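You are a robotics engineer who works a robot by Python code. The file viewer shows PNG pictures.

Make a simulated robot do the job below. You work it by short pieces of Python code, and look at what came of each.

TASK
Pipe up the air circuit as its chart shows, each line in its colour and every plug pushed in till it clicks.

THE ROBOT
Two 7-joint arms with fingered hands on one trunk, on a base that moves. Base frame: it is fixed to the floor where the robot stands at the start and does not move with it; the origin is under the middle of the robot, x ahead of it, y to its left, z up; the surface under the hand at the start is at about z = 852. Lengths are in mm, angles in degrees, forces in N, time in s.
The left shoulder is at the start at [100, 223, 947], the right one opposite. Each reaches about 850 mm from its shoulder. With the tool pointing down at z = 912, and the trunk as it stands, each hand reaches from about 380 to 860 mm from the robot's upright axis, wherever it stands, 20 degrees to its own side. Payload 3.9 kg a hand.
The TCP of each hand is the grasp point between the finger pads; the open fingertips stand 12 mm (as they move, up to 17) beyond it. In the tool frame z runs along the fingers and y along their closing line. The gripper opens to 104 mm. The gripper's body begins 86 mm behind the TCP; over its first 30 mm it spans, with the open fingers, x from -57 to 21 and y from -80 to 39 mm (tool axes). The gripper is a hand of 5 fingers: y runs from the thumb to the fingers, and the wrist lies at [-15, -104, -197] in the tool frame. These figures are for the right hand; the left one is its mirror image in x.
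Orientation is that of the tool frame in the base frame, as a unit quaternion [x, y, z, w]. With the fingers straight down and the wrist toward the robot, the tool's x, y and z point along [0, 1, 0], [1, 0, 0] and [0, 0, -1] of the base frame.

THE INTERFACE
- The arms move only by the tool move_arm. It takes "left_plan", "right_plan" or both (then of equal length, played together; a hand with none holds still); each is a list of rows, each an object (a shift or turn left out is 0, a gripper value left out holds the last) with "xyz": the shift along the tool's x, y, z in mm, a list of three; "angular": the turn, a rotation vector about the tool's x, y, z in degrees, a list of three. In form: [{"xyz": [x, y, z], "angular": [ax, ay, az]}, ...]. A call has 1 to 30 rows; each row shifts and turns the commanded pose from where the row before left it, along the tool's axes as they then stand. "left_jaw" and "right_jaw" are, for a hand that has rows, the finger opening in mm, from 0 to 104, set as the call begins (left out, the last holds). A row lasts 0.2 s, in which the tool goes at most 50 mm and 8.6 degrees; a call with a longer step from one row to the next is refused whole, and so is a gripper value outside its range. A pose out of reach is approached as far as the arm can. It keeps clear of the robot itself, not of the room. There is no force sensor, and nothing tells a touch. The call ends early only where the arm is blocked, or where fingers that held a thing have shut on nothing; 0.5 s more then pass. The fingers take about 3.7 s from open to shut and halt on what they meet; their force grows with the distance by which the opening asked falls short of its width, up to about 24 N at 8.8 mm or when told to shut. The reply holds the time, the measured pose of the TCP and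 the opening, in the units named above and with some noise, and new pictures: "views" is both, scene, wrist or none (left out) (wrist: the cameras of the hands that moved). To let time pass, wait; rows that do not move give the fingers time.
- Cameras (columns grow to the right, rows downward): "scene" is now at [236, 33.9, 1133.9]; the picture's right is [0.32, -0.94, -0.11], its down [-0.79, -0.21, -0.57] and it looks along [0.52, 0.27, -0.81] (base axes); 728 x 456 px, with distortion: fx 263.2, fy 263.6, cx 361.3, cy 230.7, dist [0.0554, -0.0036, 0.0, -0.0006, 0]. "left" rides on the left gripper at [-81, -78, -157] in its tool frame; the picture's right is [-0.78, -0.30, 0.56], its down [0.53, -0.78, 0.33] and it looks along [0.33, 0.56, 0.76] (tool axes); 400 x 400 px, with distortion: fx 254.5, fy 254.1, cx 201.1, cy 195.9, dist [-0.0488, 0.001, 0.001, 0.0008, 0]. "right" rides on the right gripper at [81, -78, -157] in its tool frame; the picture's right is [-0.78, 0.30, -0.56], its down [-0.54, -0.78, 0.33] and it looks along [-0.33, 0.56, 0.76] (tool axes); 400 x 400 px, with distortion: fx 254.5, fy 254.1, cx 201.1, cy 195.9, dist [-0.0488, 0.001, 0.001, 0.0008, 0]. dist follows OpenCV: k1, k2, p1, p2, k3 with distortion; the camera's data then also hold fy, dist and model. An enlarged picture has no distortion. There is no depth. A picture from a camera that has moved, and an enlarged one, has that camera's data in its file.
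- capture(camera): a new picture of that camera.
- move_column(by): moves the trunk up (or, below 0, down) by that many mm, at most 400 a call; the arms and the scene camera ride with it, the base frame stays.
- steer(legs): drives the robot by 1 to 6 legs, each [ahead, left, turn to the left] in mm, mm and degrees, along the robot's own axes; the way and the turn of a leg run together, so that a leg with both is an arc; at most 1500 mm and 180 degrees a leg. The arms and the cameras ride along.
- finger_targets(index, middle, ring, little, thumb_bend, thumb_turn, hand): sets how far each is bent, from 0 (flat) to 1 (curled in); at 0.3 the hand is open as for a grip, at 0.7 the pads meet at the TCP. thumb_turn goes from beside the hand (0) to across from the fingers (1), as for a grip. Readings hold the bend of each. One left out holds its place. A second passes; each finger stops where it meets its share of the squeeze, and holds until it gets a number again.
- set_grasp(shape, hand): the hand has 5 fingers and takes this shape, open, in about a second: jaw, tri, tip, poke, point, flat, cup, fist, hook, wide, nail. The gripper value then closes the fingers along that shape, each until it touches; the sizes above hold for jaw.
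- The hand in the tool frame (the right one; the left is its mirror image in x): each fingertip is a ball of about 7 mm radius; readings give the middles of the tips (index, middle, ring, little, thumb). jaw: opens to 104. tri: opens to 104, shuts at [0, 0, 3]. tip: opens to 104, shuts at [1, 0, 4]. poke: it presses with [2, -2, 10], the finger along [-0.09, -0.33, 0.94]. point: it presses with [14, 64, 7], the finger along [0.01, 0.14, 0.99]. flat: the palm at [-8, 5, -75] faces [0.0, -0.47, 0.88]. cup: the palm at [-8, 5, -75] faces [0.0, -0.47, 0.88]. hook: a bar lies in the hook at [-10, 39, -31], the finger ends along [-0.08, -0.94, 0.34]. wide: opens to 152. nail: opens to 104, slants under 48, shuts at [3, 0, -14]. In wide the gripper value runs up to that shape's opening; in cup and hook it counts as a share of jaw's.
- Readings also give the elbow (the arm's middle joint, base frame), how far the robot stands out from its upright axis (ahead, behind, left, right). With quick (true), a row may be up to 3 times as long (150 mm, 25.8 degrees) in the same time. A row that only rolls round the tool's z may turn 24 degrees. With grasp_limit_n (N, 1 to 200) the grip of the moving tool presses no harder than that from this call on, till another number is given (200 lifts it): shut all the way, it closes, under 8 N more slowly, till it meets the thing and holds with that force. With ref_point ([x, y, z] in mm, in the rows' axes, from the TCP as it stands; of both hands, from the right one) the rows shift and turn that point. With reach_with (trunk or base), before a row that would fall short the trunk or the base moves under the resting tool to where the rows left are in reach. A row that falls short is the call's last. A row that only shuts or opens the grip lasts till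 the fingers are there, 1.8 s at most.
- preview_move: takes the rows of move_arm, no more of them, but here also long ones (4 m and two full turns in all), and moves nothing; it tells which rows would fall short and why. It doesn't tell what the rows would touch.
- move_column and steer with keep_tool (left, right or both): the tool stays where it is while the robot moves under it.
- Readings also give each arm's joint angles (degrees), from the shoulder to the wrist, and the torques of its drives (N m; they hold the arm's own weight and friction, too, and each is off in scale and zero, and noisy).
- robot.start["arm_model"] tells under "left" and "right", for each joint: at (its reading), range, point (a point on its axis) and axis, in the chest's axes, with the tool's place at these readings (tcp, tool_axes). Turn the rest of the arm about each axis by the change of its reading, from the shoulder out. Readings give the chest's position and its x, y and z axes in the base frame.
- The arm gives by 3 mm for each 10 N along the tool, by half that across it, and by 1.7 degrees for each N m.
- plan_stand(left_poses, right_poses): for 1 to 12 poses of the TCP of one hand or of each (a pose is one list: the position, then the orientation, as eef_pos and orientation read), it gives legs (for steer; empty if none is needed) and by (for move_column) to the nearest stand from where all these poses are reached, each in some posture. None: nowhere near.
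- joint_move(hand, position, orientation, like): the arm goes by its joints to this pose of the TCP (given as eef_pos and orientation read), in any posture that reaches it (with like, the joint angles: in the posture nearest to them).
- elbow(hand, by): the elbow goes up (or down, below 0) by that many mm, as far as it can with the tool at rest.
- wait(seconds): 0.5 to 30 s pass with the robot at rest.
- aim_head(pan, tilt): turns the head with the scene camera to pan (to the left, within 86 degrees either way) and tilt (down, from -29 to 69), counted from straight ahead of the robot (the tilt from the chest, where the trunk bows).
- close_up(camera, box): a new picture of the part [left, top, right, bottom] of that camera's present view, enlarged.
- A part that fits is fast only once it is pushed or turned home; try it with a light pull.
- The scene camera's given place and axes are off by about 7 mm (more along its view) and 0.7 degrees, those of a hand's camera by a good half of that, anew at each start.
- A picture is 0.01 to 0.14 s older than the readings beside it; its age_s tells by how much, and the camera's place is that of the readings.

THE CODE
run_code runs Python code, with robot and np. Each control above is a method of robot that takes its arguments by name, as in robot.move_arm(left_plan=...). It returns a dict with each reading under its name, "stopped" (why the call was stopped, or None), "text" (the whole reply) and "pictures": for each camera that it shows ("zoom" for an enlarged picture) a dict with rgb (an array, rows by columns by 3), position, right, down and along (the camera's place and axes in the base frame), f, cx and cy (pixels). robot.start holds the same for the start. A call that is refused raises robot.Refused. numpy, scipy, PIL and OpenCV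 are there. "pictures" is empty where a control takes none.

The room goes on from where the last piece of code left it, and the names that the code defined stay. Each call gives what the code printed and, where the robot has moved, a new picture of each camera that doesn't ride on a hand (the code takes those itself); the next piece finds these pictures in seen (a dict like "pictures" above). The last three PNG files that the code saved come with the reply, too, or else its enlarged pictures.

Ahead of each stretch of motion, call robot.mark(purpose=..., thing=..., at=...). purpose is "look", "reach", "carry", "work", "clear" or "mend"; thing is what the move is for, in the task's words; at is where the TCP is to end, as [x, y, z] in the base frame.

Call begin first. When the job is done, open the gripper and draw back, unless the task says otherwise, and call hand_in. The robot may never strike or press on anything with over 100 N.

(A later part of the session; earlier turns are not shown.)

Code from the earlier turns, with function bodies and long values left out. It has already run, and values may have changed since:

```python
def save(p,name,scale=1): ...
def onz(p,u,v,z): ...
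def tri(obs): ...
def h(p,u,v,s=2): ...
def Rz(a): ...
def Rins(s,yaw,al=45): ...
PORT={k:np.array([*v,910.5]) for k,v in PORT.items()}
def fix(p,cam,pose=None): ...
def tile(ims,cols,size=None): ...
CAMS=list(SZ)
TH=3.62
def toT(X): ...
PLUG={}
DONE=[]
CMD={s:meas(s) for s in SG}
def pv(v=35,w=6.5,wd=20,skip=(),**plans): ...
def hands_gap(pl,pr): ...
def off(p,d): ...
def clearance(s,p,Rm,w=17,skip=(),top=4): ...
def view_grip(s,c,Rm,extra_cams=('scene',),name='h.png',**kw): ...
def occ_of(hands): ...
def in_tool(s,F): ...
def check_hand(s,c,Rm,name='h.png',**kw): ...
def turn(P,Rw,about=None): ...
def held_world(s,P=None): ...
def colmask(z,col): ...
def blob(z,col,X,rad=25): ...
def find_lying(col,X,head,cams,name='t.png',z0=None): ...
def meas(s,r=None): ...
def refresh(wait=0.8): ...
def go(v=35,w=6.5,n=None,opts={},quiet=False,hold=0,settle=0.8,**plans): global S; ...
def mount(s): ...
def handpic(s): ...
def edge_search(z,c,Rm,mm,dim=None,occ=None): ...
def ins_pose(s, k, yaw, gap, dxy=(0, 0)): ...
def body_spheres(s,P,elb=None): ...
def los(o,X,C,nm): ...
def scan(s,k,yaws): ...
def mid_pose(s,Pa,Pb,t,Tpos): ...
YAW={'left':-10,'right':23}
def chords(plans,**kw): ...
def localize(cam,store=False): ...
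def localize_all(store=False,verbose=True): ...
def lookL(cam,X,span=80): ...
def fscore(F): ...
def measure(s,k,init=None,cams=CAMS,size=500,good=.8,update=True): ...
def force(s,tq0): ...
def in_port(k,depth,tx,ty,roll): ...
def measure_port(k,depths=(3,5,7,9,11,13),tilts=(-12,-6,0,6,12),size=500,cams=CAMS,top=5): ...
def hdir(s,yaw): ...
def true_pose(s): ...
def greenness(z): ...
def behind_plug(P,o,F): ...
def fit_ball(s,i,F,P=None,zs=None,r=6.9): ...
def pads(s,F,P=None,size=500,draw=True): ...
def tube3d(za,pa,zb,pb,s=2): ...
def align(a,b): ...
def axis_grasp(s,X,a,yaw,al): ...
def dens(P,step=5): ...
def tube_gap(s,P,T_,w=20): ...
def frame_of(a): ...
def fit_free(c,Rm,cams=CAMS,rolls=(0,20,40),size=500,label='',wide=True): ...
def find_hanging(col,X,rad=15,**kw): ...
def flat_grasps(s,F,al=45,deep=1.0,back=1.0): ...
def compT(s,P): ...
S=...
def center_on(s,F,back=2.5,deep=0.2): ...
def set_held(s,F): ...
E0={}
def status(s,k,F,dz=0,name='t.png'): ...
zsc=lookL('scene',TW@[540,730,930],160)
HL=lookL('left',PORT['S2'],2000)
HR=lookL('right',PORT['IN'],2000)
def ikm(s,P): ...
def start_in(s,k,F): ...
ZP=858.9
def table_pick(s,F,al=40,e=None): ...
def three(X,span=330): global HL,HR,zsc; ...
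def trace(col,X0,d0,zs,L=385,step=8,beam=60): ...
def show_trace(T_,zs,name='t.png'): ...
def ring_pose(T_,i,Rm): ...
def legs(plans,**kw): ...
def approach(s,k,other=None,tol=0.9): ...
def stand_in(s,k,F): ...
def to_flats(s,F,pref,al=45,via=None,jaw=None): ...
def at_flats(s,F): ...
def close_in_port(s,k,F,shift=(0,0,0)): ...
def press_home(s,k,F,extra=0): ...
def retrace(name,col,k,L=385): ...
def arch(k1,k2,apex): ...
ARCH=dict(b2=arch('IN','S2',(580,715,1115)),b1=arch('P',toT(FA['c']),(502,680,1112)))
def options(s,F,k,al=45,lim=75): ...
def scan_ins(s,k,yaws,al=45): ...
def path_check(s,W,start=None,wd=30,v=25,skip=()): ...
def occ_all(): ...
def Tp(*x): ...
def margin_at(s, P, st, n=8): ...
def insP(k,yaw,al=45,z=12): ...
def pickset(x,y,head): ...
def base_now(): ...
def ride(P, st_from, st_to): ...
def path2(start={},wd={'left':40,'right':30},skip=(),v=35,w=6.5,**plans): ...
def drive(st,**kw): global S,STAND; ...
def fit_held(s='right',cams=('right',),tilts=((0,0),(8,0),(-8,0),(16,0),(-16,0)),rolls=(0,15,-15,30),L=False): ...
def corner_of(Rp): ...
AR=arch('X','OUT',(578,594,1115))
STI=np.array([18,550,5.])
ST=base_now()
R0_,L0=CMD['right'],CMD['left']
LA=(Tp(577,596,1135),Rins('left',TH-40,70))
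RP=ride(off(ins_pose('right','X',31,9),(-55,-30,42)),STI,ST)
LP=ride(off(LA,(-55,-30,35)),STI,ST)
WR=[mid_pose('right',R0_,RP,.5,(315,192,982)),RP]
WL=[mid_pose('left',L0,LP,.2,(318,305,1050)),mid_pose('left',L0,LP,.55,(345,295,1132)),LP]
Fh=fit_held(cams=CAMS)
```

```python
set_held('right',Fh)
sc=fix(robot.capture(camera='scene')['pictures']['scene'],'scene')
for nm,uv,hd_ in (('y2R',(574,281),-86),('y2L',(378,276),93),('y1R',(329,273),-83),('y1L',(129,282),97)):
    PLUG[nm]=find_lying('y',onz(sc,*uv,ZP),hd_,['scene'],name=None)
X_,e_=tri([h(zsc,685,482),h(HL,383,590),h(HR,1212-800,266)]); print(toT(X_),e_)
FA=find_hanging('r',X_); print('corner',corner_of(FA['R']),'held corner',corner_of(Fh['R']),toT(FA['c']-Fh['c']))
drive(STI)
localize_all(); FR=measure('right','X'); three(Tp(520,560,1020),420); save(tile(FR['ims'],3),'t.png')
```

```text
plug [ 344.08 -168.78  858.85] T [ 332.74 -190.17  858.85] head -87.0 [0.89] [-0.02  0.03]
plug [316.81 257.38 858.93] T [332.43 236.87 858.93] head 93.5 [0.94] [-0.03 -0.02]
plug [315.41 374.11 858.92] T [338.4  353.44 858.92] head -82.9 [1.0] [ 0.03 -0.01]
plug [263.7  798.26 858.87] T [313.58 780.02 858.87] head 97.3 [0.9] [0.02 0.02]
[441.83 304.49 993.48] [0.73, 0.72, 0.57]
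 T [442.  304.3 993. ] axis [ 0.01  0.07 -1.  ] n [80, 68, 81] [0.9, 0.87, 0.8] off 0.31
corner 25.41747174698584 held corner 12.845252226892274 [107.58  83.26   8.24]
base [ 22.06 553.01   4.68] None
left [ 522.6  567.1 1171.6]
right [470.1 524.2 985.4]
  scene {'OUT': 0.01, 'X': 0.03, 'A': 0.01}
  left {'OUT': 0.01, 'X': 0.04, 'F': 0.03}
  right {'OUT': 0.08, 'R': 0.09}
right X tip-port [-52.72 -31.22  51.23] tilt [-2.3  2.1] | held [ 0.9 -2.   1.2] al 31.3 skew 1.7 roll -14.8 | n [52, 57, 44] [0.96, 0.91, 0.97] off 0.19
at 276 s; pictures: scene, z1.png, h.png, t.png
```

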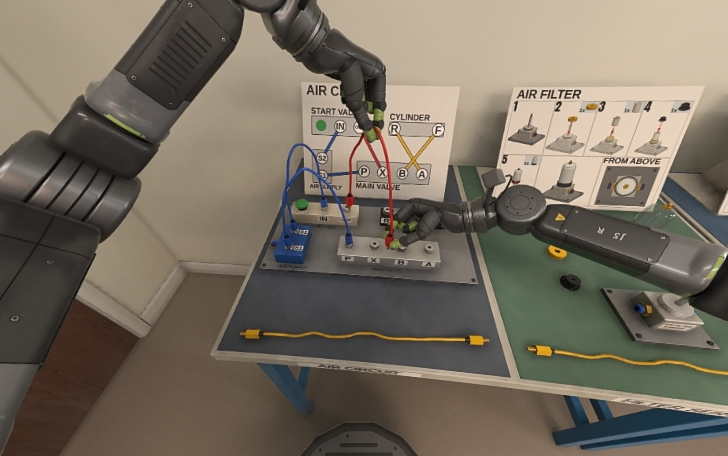

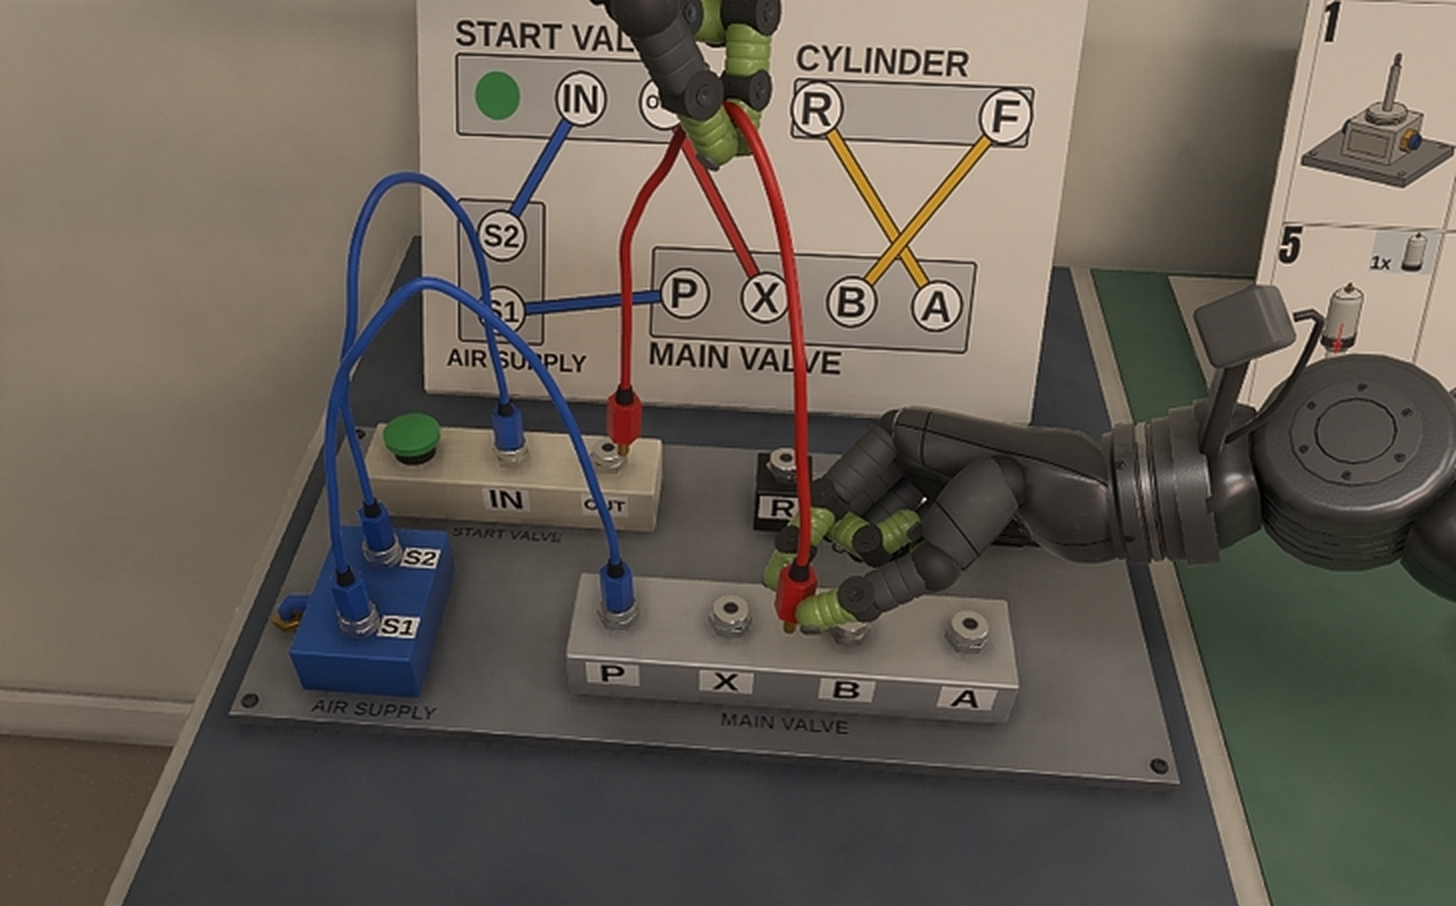

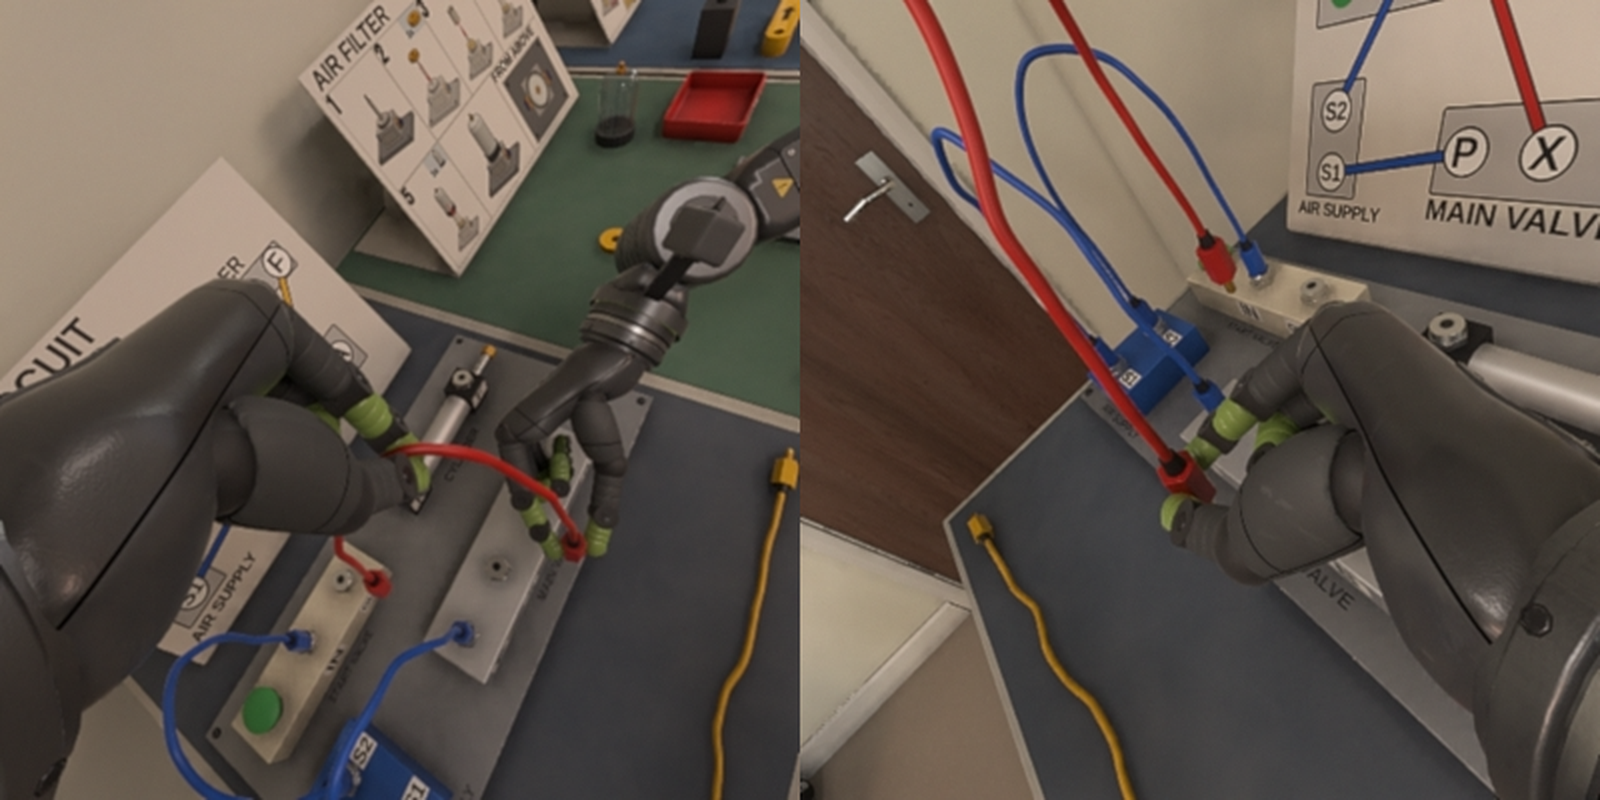

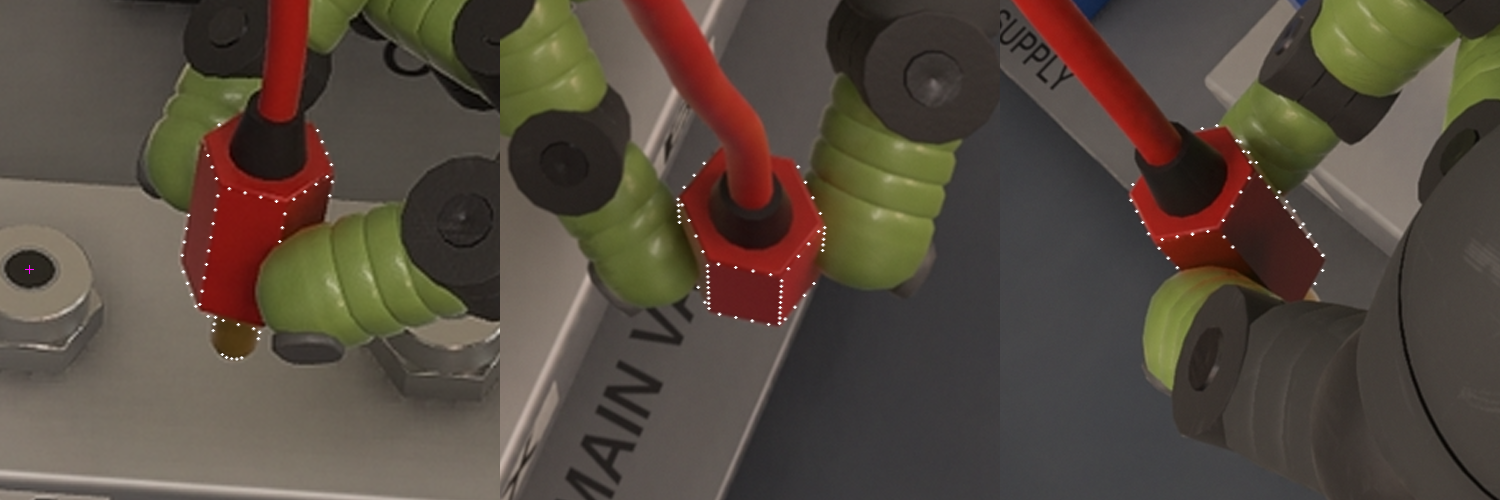

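```python
YAW['right']=27.
I=ins_pose('right','X',27,6); LA=(Tp(577,594,1128),Rins('left',TH-40,70))
print(clearance('right',*ins_pose('right','X',27,-16),13,skip=['X']))
WR=[mid_pose('right',CMD['right'],I,.8,toT(I[0])+[-8,-4,14]),I]; legs(dict(right=WR,left=[LA]),v=20); pv(right=WR,left=[LA],skip=['X'])
robot.mark(purpose='carry',thing='red plug to X',at=I[0].round().tolist())
go(right=WR,left=[LA],v=20,settle=0.5)
localize_all(); FR=measure('right','X')
FR=approach('right','X',(0,0,-10)); pads('right',FR); print(FR['ok'])
```

```text
[('little/main', 1.2), ('ring/main', 7.6), ('index/main', 11.9), ('little/B', 12.5)]
boot to ring [185, 182, 180, 182, 186, 189]
3 rows: every row is in reach
left fingertips at the last pose, as now bent (base frame): [[541.0, 625.0, 1126.0], [553.0, 654.0, 1182.0], [563.0, 670.0, 1182.0], [569.0, 680.0, 1182.0], [535.0, 632.0, 1126.0]]
right fingertips at the last pose, as now bent (base frame): [[494.0, 596.0, 938.0], [511.0, 542.0, 960.0], [516.0, 527.0, 951.0], [520.0, 518.0, 944.0], [473.0, 581.0, 939.0]]
  right [('little/B', (19.3, 2)), ('little/main', (22.6, 2)), ('ring/B', (26.3, 2)), ('ring/main', (29.6, 2)), ('index/P', (39.0, 1))]
  left [('thumb/P', (173.3, 2)), ('index/P', (181.5, 2)), ('thumb/IN', (199.5, 2)), ('index/IN', (202.6, 2)), ('mid/P', (212.4, 1))]
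  hands apart (133, 'index', 'index')
right at [488.6 587.  941.5] err [2.7 0.  2.1] (reply [ 2.4  0.3 -0.6] ) rot [ 0.2  0.  -0.4] w 10.0 q [  68   45  -79   91  -58   31 -165] elb [ 294  155 1073]
left at [ 538.7  630.6 1128.5] err [0.3 1.4 0.5] (reply [0.1 0.9 0.4] ) rot [-0.1 -0.2  0. ] w 0.0 q [ 89  17 -55  68  89 -81  10] elb [ 276  907 1166]
  scene {'OUT': 0.01, 'A': 0.01}
  left {'A': 0.05, 'F': 0.05}
  right {'OUT': 0.06, 'B': 0.07}
right X tip-port [0.61 1.05 5.77] tilt [-1.  -0.1] | held [ 0.9 -0.6  1.7] al 31.7 skew 0.8 roll -15.0 | n [48, 55, 44] [0.93, 0.76, 0.97] off 0.11
right X tip-port [0.33 0.08 1.21] tilt [0.7 0.9] | held [-0.  -0.7  2. ] al 32.1 skew 1.9 roll -14.6 | n [49, 55, 45] [0.94, 0.84, 0.98] off 0.17
    index y 12.7 toward-hand -0.4 toward-tip 0.7 | angle from corner (+ toward hand) -16 36 0.06
    thumb y -14.5 toward-hand 0.5 toward-tip -0.1 | angle from corner (+ toward hand) 16 66 0.14
True
at 281 s; pictures: scene, t.png
```

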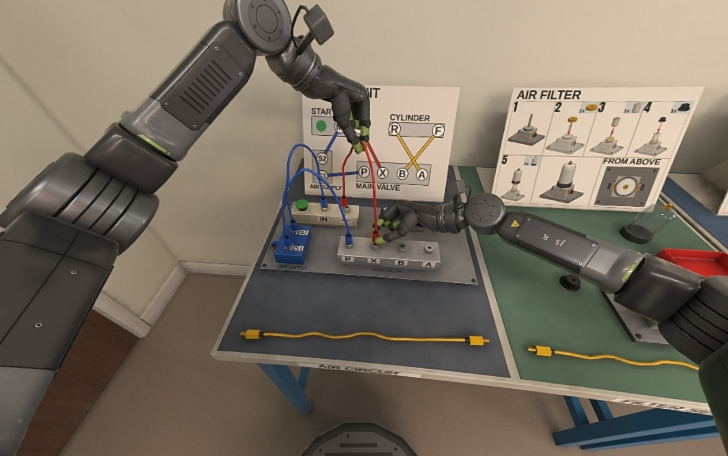

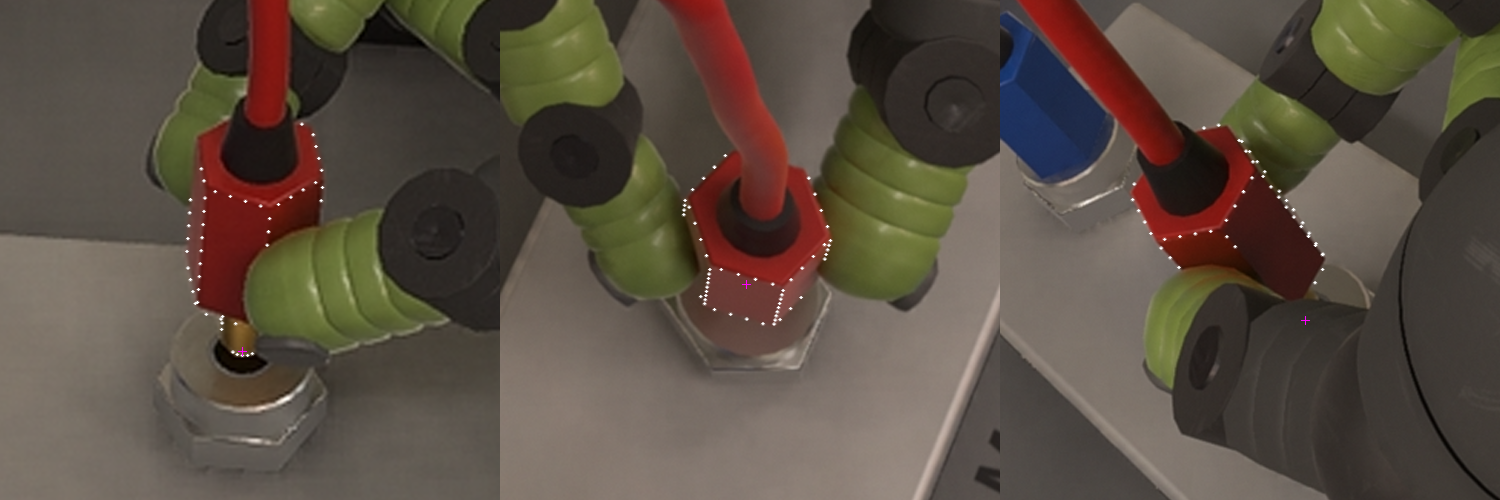

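```python
robot.mark(purpose='work',thing='red plug into X',at=(CMD['right'][0]-[0,0,15]).round().tolist())
FR=stand_in('right','X',FR); ims=FR['ims']
if FR['d'][2]<-2.3 and np.abs(FR['d'][:2]).max()<1.3:
    go(right=[off(CMD['right'],(0,0,-1))],n=1,hold=2,opts=dict(right_jaw=0,grasp_limit_n=20),settle=0.2)
    FR=status('right','X',FR,-.5); save(tile(ims+FR['ims'],3),'t.png')
```

```text
right X tip-port [ 0.03  0.1  -2.32] tilt [ 1.  -1.4] | held [ 2.2 -0.4  1.8] al 30.0 skew 1.0 roll -17.4 | n [43, 57, 42] [0.89, 0.85, 0.95] off 0.12
    index y 12.5 toward-hand -0.4 toward-tip 0.7 | angle from corner (+ toward hand) -19 31 0.03
    thumb y -14.4 toward-hand 0.5 toward-tip 0.6 | angle from corner (+ toward hand) 19 66 0.16
    force [-0.2 -0.  -0.3] give [-0.2  1.1  1.4] w 10.1
right at [487.7 583.2 931.7] err [ 3.1 -2.6  2.3] (reply [ 2.4 -0.2  1.5] ) rot [ 0.4 -0.3 -0.3] w 9.2 q [  64   44  -75   91  -61   32 -166] elb [ 291  153 1060]
right X tip-port [ 0.13  0.02 -2.97] tilt [-0.4  0.1] | held [ 2.  -0.1  0.8] al 32.0 skew 0.5 roll -17.9 | n [42, 57, 43] [0.9, 0.87, 0.94] off 0.13
    index y 12.0 toward-hand -0.5 toward-tip 1.0 | angle from corner (+ toward hand) -20 31 0.04
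    thumb y -13.8 toward-hand 0.6 toward-tip 0.9 | angle from corner (+ toward hand) 20 62 0.15
    force [-0.5 -1.  -0.9] give [0.1 0.3 1.4] w 9.2
at 283 s; pictures: scene, t.png
```

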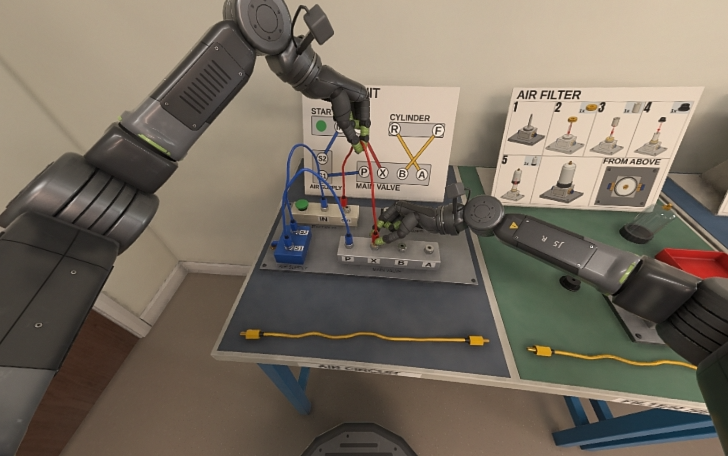

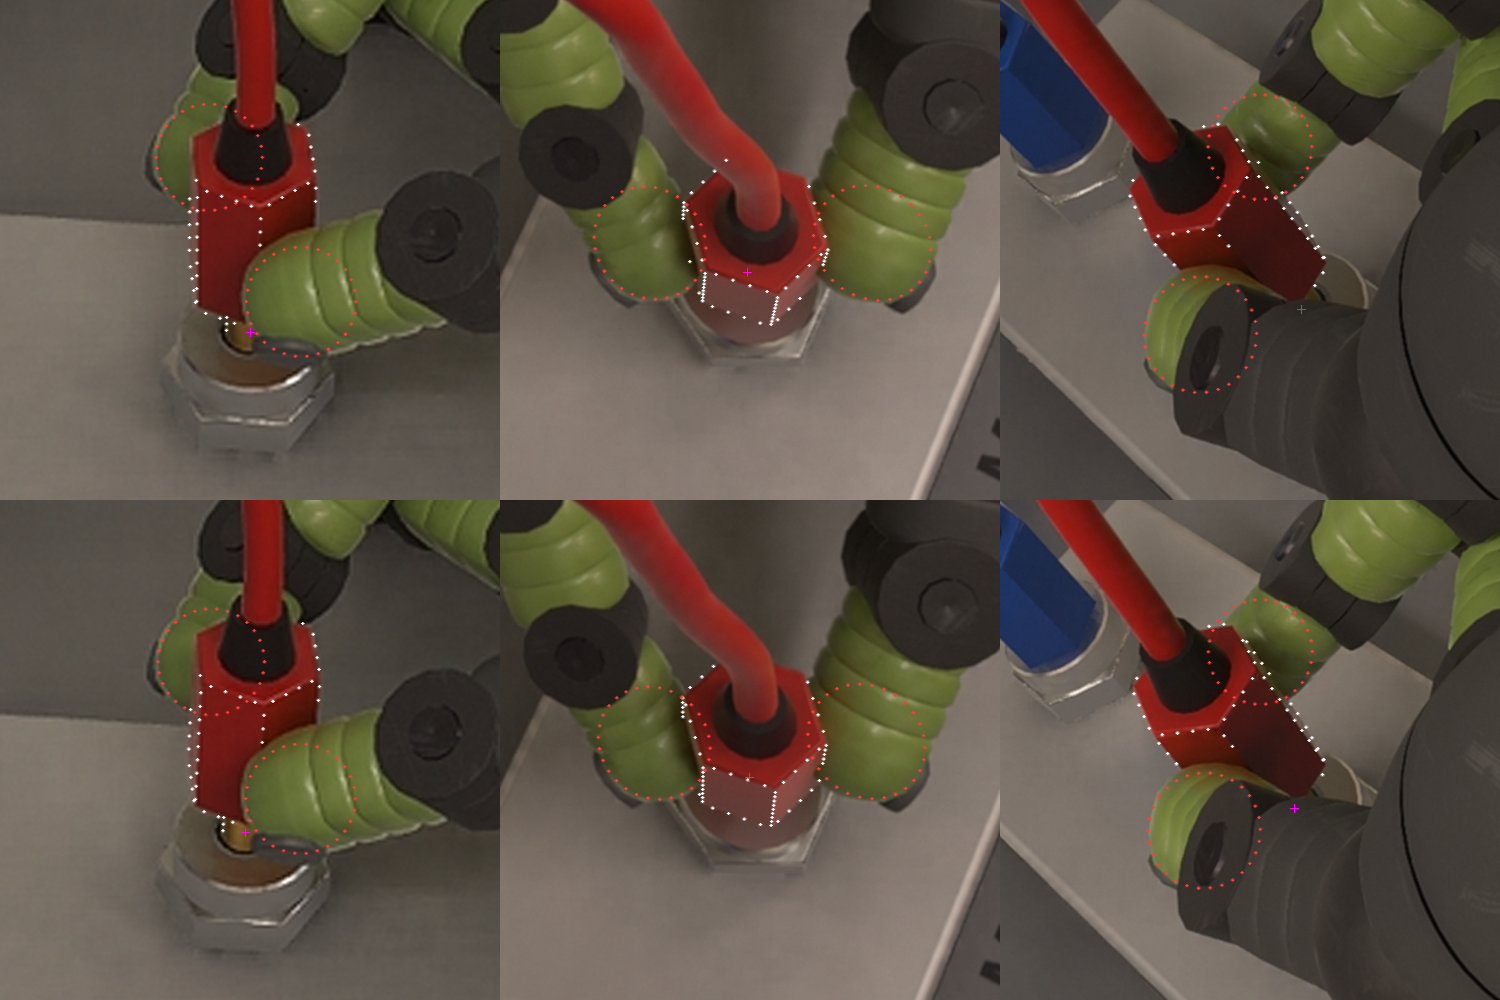

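```python
FA=find_hanging('r',Tp(628,637,945),25); print('corner',corner_of(FA['R']),'held corner',corner_of(FR['R']),toT(FA['c']-FR['c']))
save(tile(FA['ims'],3),'t.png'); three(Tp(570,590,1000),380)
```

```text
T [625.2 640.8 940. ] axis [ 0.03  0.06 -1.  ] n [79, 68, 81] [0.92, 0.95, 0.85] off 0.13
corner 27.001118493601673 held corner 9.102286570518487 [105.42  85.32   9.37]
at 283 s; pictures: t.png, z1.png, h.png
```

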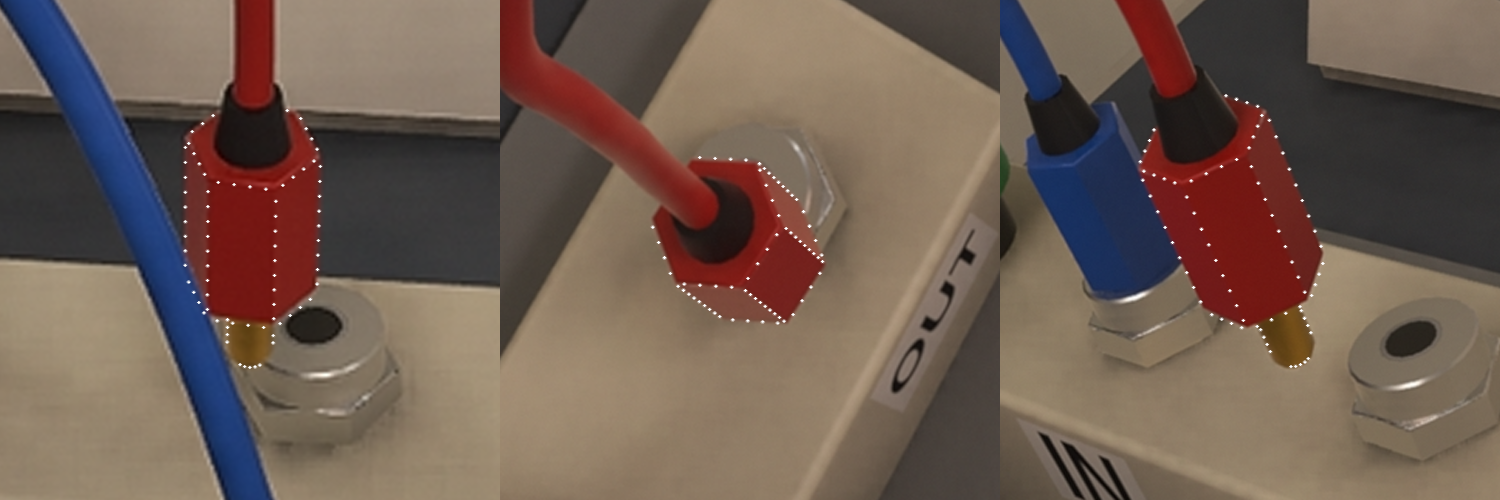

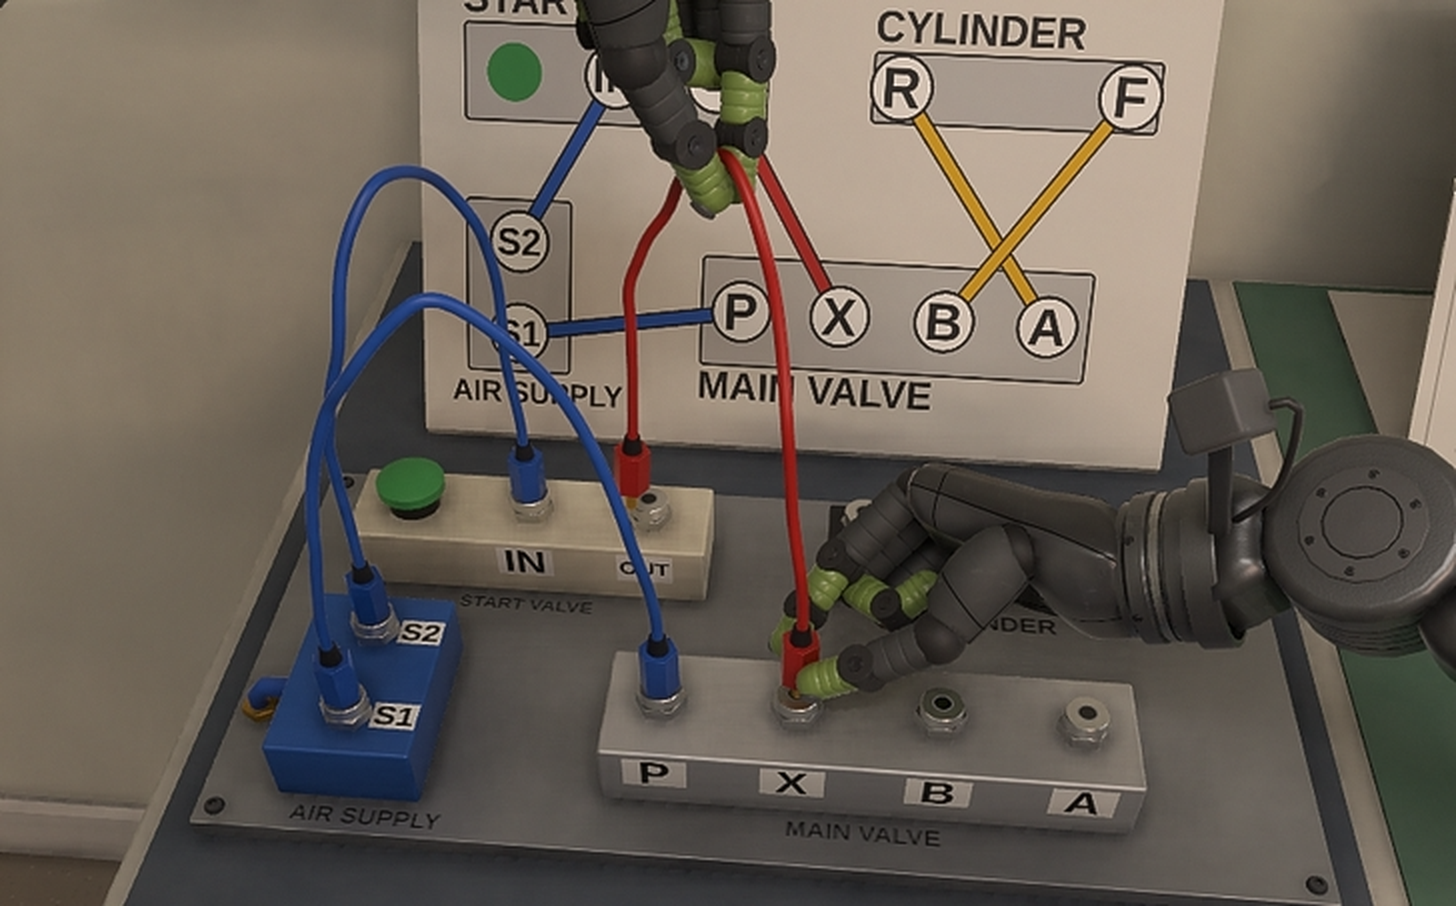

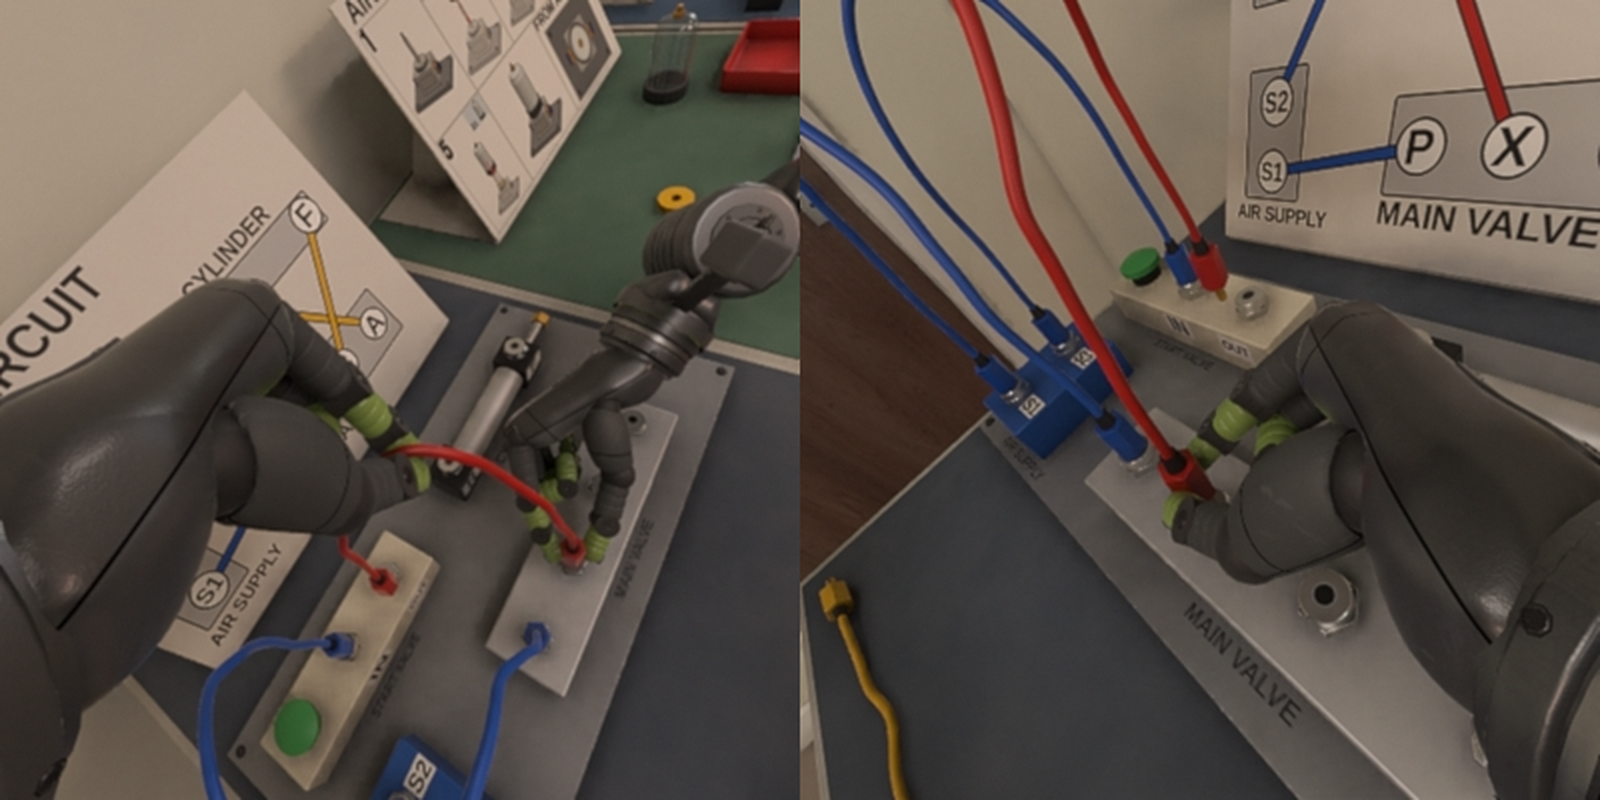

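```python
def press_home(s,k,F,extra=0,other=None,pull=13.5):
    p,Rm=CMD[s]; e=np.r_[np.clip(PORT[k][:2]-F['c'][:2],-2.5,2.5)*.8,0]
    robot.mark(purpose='work',thing='plug into '+k,at=(p-[0,0,9]).round().tolist())
    pl={s:[(p+e-[0,0,4],Rm),(p+e-[0,0,18-extra],Rm)]}
    if other is not None: pl['left']=[other]
    go(**pl,n=7,settle=0.1,quiet=True)
    F1=status(s,k,dict(c=np.r_[PORT[k][:2],PORT[k][2]+12],R=align(F['a'],np.array([0,0,-1.]))@F['R']),0,name=None); F1['ok']=False
    if F1['d'][2]>-11.5 or fscore(F1)<.6: save(tile(F1['ims'],3),'t.png'); return F1
    go(**{s:[off(CMD[s],(0,0,pull))]},n=4,settle=0.1,quiet=True)
    F2=status(s,k,F1,0,name=None); save(tile(F1['ims']+F2['ims'],3),'t.png'); F2['ok']=F2['d'][2]<-12; return F2
FR=press_home('right','X',FR,-1.5,other=off(turn(CMD['left'],Rz(14)),(3,4,0))); print(FR['ok'])
FA=find_hanging('r',Tp(620,650,942),25); print('corner',corner_of(FA['R']),'held corner',corner_of(FR['R']))
```

```text
right X tip-port [-0.14 -0.05 -9.63] tilt [-3.  -2.5] | held [13.   1.2 -5.7] al 31.1 skew -3.0 roll -22.7 | n [41, 50, 43] [0.88, 0.77, 0.88] off 0.13
    index y 11.3 toward-hand -0.2 toward-tip 2.2 | angle from corner (+ toward hand) -23 29 0.04
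    thumb y -13.0 toward-hand -0.2 toward-tip 2.2 | angle from corner (+ toward hand) 21 57 0.15
    force [ -1.    1.3 -13.9] give [ 1.6  0.3 10.8] w 7.7
False
 T [621.2 657.9 943.7] axis [ 0.01  0.07 -1.  ] n [79, 68, 82] [0.83, 0.96, 0.84] off 0.26
corner 38.61975145631091 held corner 4.2752721483297815
at 285 s; pictures: scene, t.png
```

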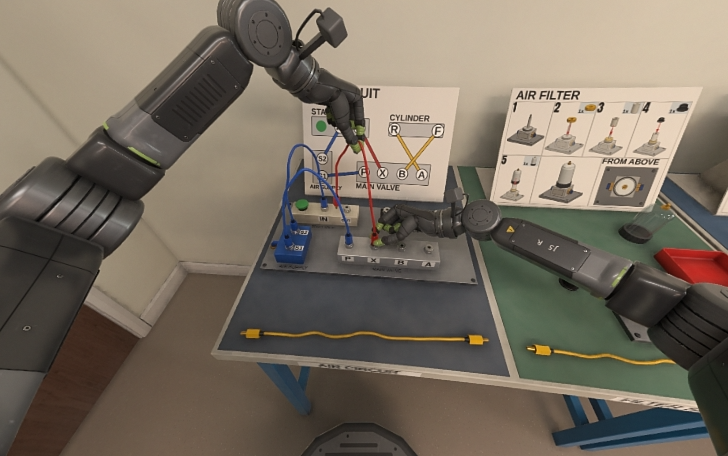

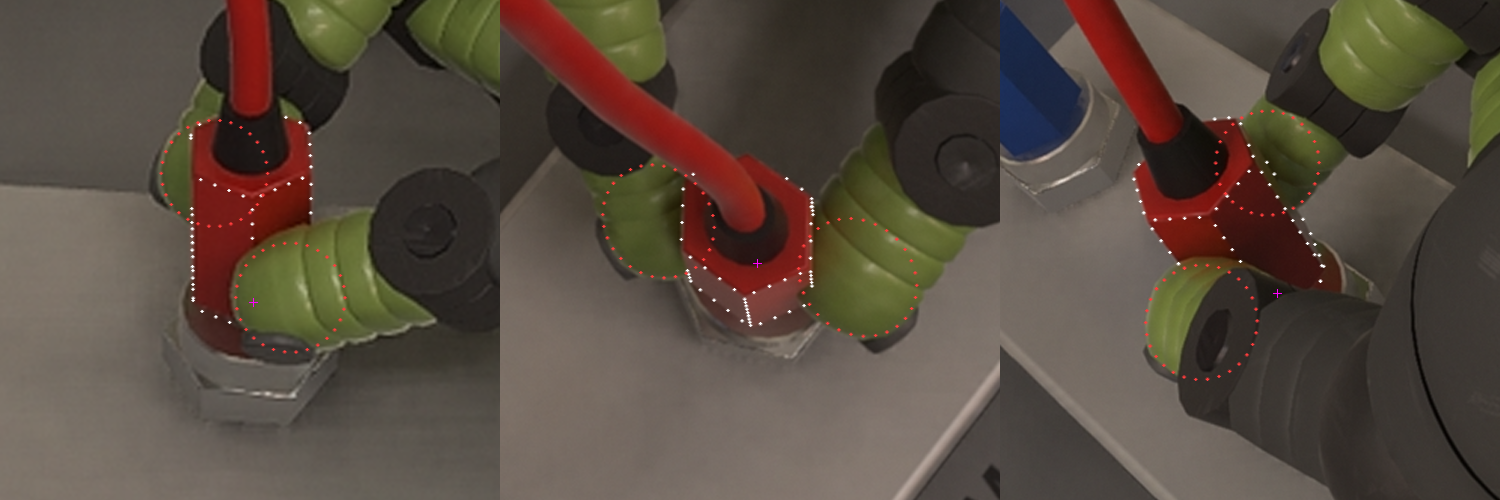

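```python
print(clearance('right',*true_pose('right'),10,skip=['X']))
print(np.round(S['right_joint angles']),toT(FR['c']-PORT['X']),toT(FR['a']))
save(np.hstack([lookL('scene',Tp(540,510,915),170)['rgb'][28:428],lookL('left',Tp(540,510,915),170)['rgb']]),'t.png',1.5)
```

```text
[('little/main', 5.3), ('ring/main', 11.0), ('little/B', 15.3), ('thumb/main', 15.5)]
[  61.   44.  -74.   89.  -60.   32. -169.] [ 1.23  0.97 15.31] [-0.05 -0.04 -1.  ]
at 285 s; pictures: t.png
```

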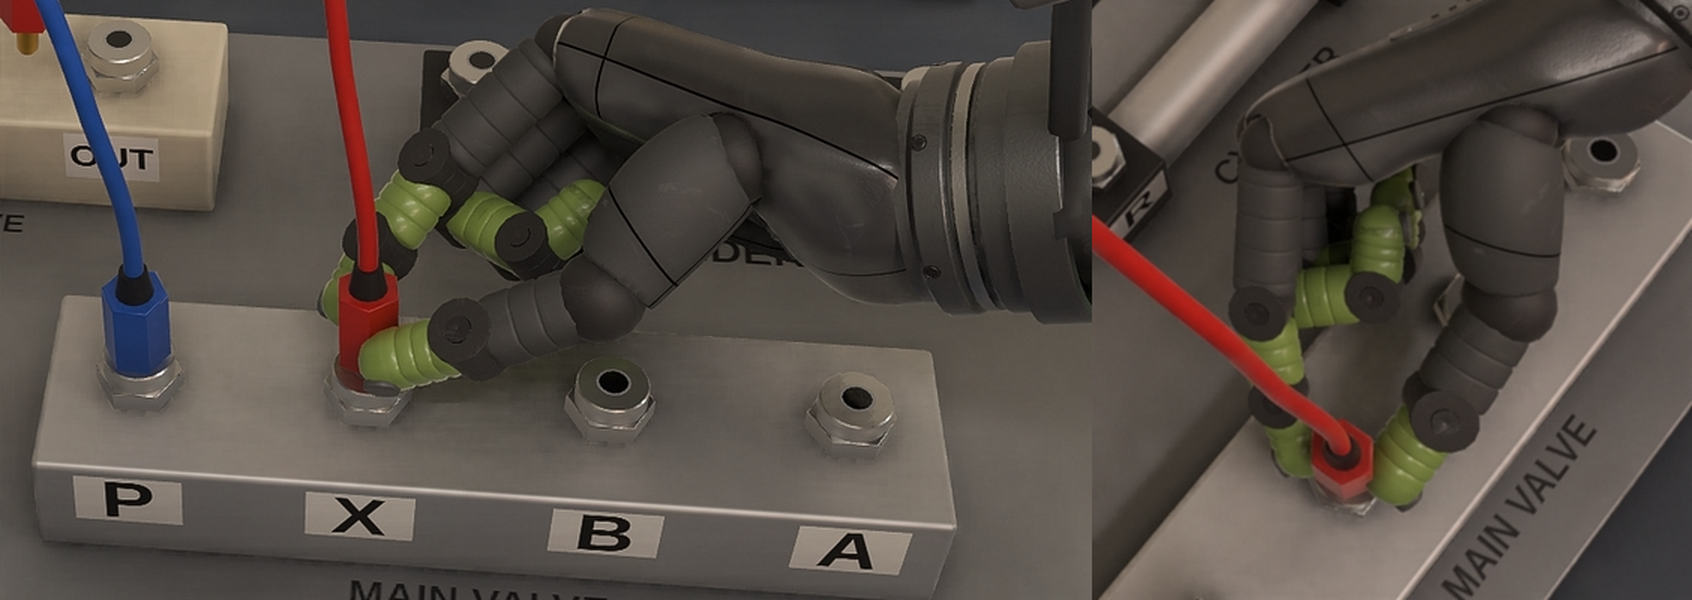

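```python
def press_more(s,k,F,dz=4.5,pull=None):
    e=np.r_[np.clip(PORT[k][:2]-F['c'][:2],-2.5,2.5)*1.2,0]
    go(**{s:[(CMD[s][0]+e-[0,0,dz],CMD[s][1])]},n=2,opts=dict(grasp_limit_n=24),settle=0.1,quiet=True)
    F1=status(s,k,dict(c=np.r_[PORT[k][:2],PORT[k][2]+12],R=align(F['a'],np.array([0,0,-1.]))@F['R']),0,name=None); F1['ok']=False
    if F1['d'][2]>-11.5 or fscore(F1)<.6: save(tile(F1['ims'],3),'t.png'); return F1
    give=(true_pose(s)[0]-CMD[s][0]-E0[s])[2]
    go(**{s:[off(CMD[s],(0,0,pull or give+5.5))]},n=4,settle=0.1,quiet=True)
    F2=status(s,k,F1,0,name=None); save(tile(F1['ims']+F2['ims'],3),'t.png'); F2['ok']=F2['d'][2]<-12; return F2
FR=press_more('right','X',FR); print(FR['ok'])
```

```text
right X tip-port [ -0.56  -0.35 -13.39] tilt [-3.1 -2.4] | held [13.8  2.5 -5.8] al 31.2 skew -3.1 roll -25.0 | n [36, 49, 47] [0.86, 0.73, 0.87] off 0.28
    index y 11.4 toward-hand 0.4 toward-tip 3.1 | angle from corner (+ toward hand) -23 28 0.04
    thumb y -12.8 toward-hand -0.4 toward-tip 2.2 | angle from corner (+ toward hand) 23 57 0.15
    force [ -2.9  -1.5 -15.1] give [ 2.3  0.5 11.7] w 7.2
right X tip-port [ -1.03   1.75 -12.52] tilt [-1.6  2.6] | held [0.2 1.8 3.1] al 34.8 skew 0.7 roll -19.2 | n [36, 45, 40] [0.74, 0.76, 0.84] off 0.22
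    index y 11.2 toward-hand 0.0 toward-tip 1.1 | angle from corner (+ toward hand) -19 27 0.03
    thumb y -13.0 toward-hand 1.6 toward-tip 0.5 | angle from corner (+ toward hand) 26 55 0.11
    force [-3.4 -4.4  3.8] give [-0.3 -0.1 -0.7] w 5.6
True
at 288 s; pictures: scene, t.png
```

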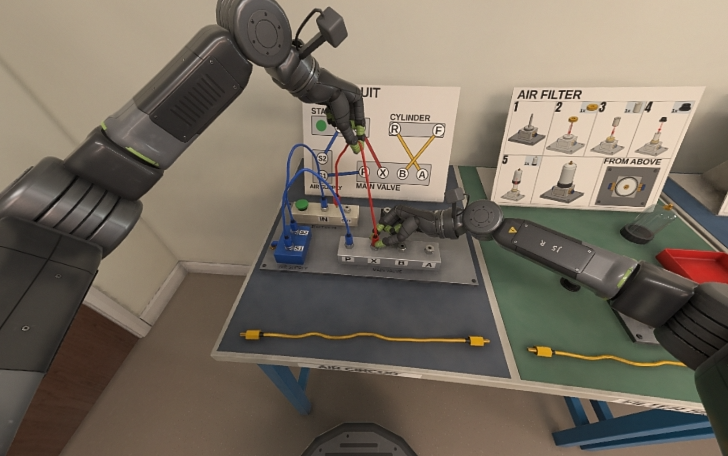

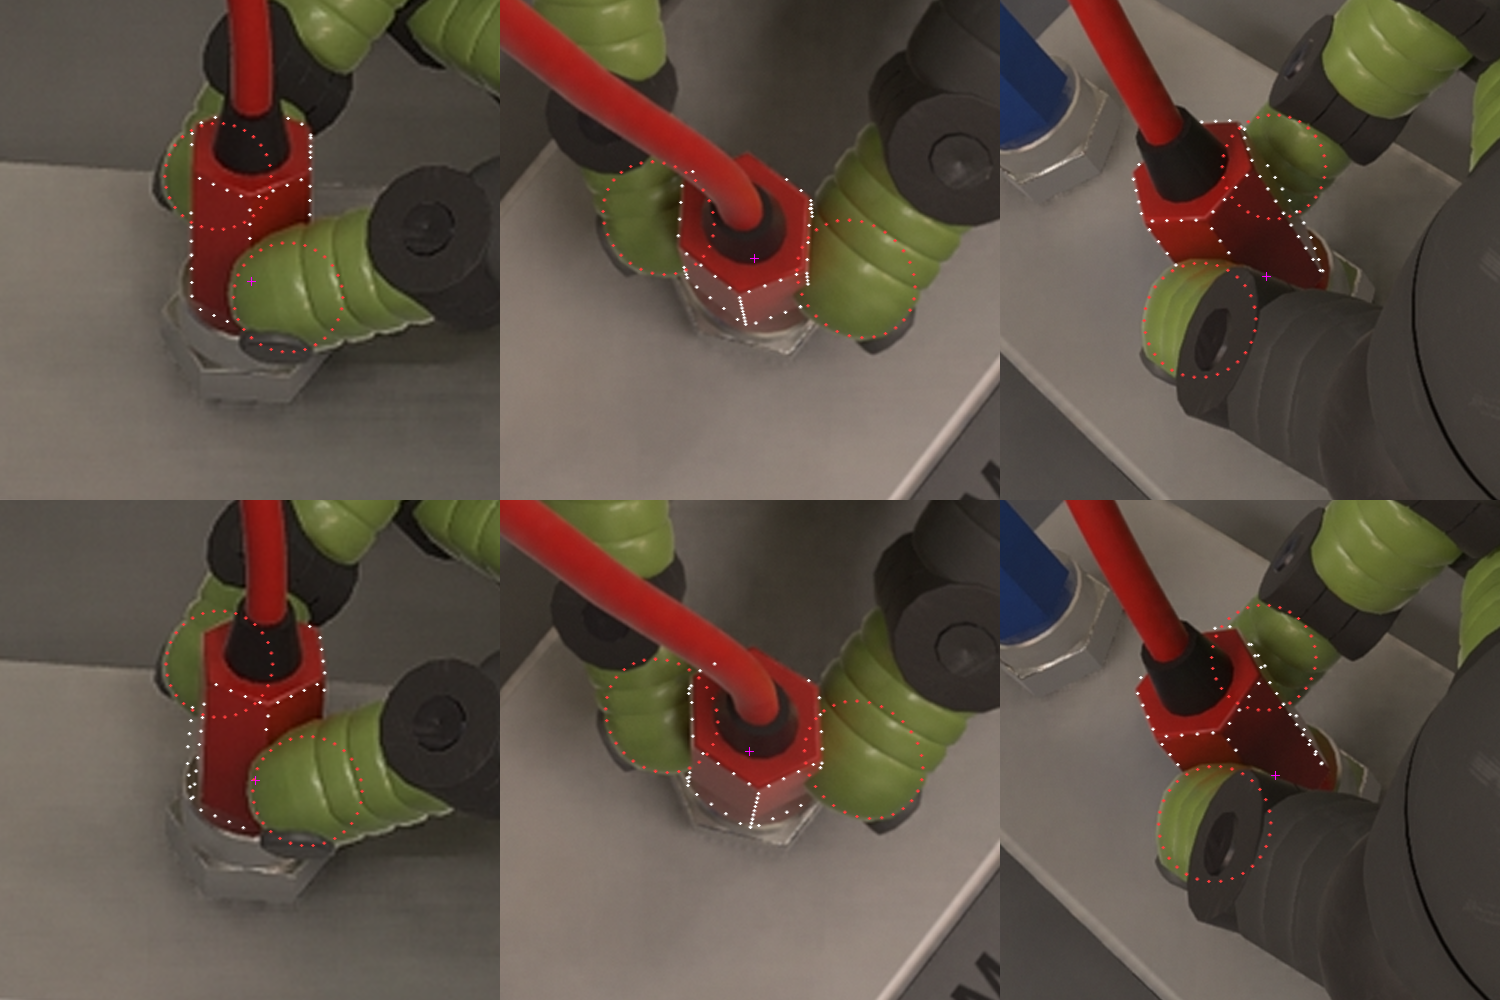

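```python
DONE.append('X')
FA=find_hanging('r',FA['c'],25); print('corner',corner_of(FA['R']))
three(Tp(570,590,1020),380)
ring=CMD['left'][0]-7*CMD['left'][1][:,2]
ARCH['r']=arch('X',toT(FA['c']),toT(ring))
show_trace(ARCH['r'],[zsc,HL,HR])
def grasp_at(F,yaw,al,back=2.5): return axis_grasp('right',F['c']-back*F['a'],F['a'],yaw,al)
for al in (35,40,45):
    for yw in (9,15,20):
        G=grasp_at(FA,yw,al); print(al,yw,hands_gap(CMD['left'],G),[(n,*tube_gap('right',G,T_[:len(T_)*2//3] if n=='r' else T_,28)) for n,T_ in ARCH.items()],clearance('right',*G,28,top=2),ikm('right',G))
```

```text
T [624.4 657.9 945.7] axis [ 0.01  0.05 -1.  ] n [79, 68, 82] [0.81, 0.94, 0.87] off 0.24
corner 38.713074351528775
35 9 (31, 'thumb', 'cam') [('b2', 27, 'index'), ('b1', 57, 'thumb'), ('r', 13, 'cam')] [('index/IN', 19.5), ('ring/OUT', 32.3)] [49, 49]
35 15 (30, 'index', 'cam') [('b2', 25, 'index'), ('b1', 63, 'thumb'), ('r', 20, 'cam')] [('index/IN', 17.3), ('ring/OUT', 31.9)] [28, 33]
35 20 (30, 'index', 'cam') [('b2', 23, 'index'), ('b1', 68, 'thumb'), ('r', 28, 'cam')] [('index/IN', 15.5), ('ring/OUT', 31.5)] [24, 34]
40 9 (17, 'thumb', 'cam') [('b2', 27, 'index'), ('b1', 56, 'thumb'), ('r', 3, 'cam')] [('index/IN', 19.5), ('thumb/IN', 35.7)] [48, 48]
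40 15 (21, 'index', 'cam') [('b2', 25, 'index'), ('b1', 62, 'thumb'), ('r', 9, 'cam')] [('index/IN', 17.3), ('ring/OUT', 35.8)] [35, 45]
40 20 (20, 'index', 'cam') [('b2', 23, 'index'), ('b1', 67, 'thumb'), ('r', 15, 'cam')] [('index/IN', 15.5), ('ring/OUT', 35.4)] [21, 46]
45 9 (6, 'thumb', 'cam') [('b2', 27, 'index'), ('b1', 55, 'thumb'), ('r', -2, 'cam')] [('index/IN', 19.4), ('thumb/IN', 35.7)] [48, 47]
45 15 (9, 'thumb', 'cam') [('b2', 24, 'index'), ('b1', 61, 'thumb'), ('r', 0, 'cam')] [('index/IN', 17.2), ('thumb/IN', 37.0)] [42, 46]
45 20 (13, 'index', 'cam') [('b2', 23, 'index'), ('b1', 65, 'thumb'), ('r', 4, 'cam')] [('index/IN', 15.5), ('thumb/IN', 38.1)] [26, 45]
at 288 s; pictures: z1.png, h.png, t.png
```

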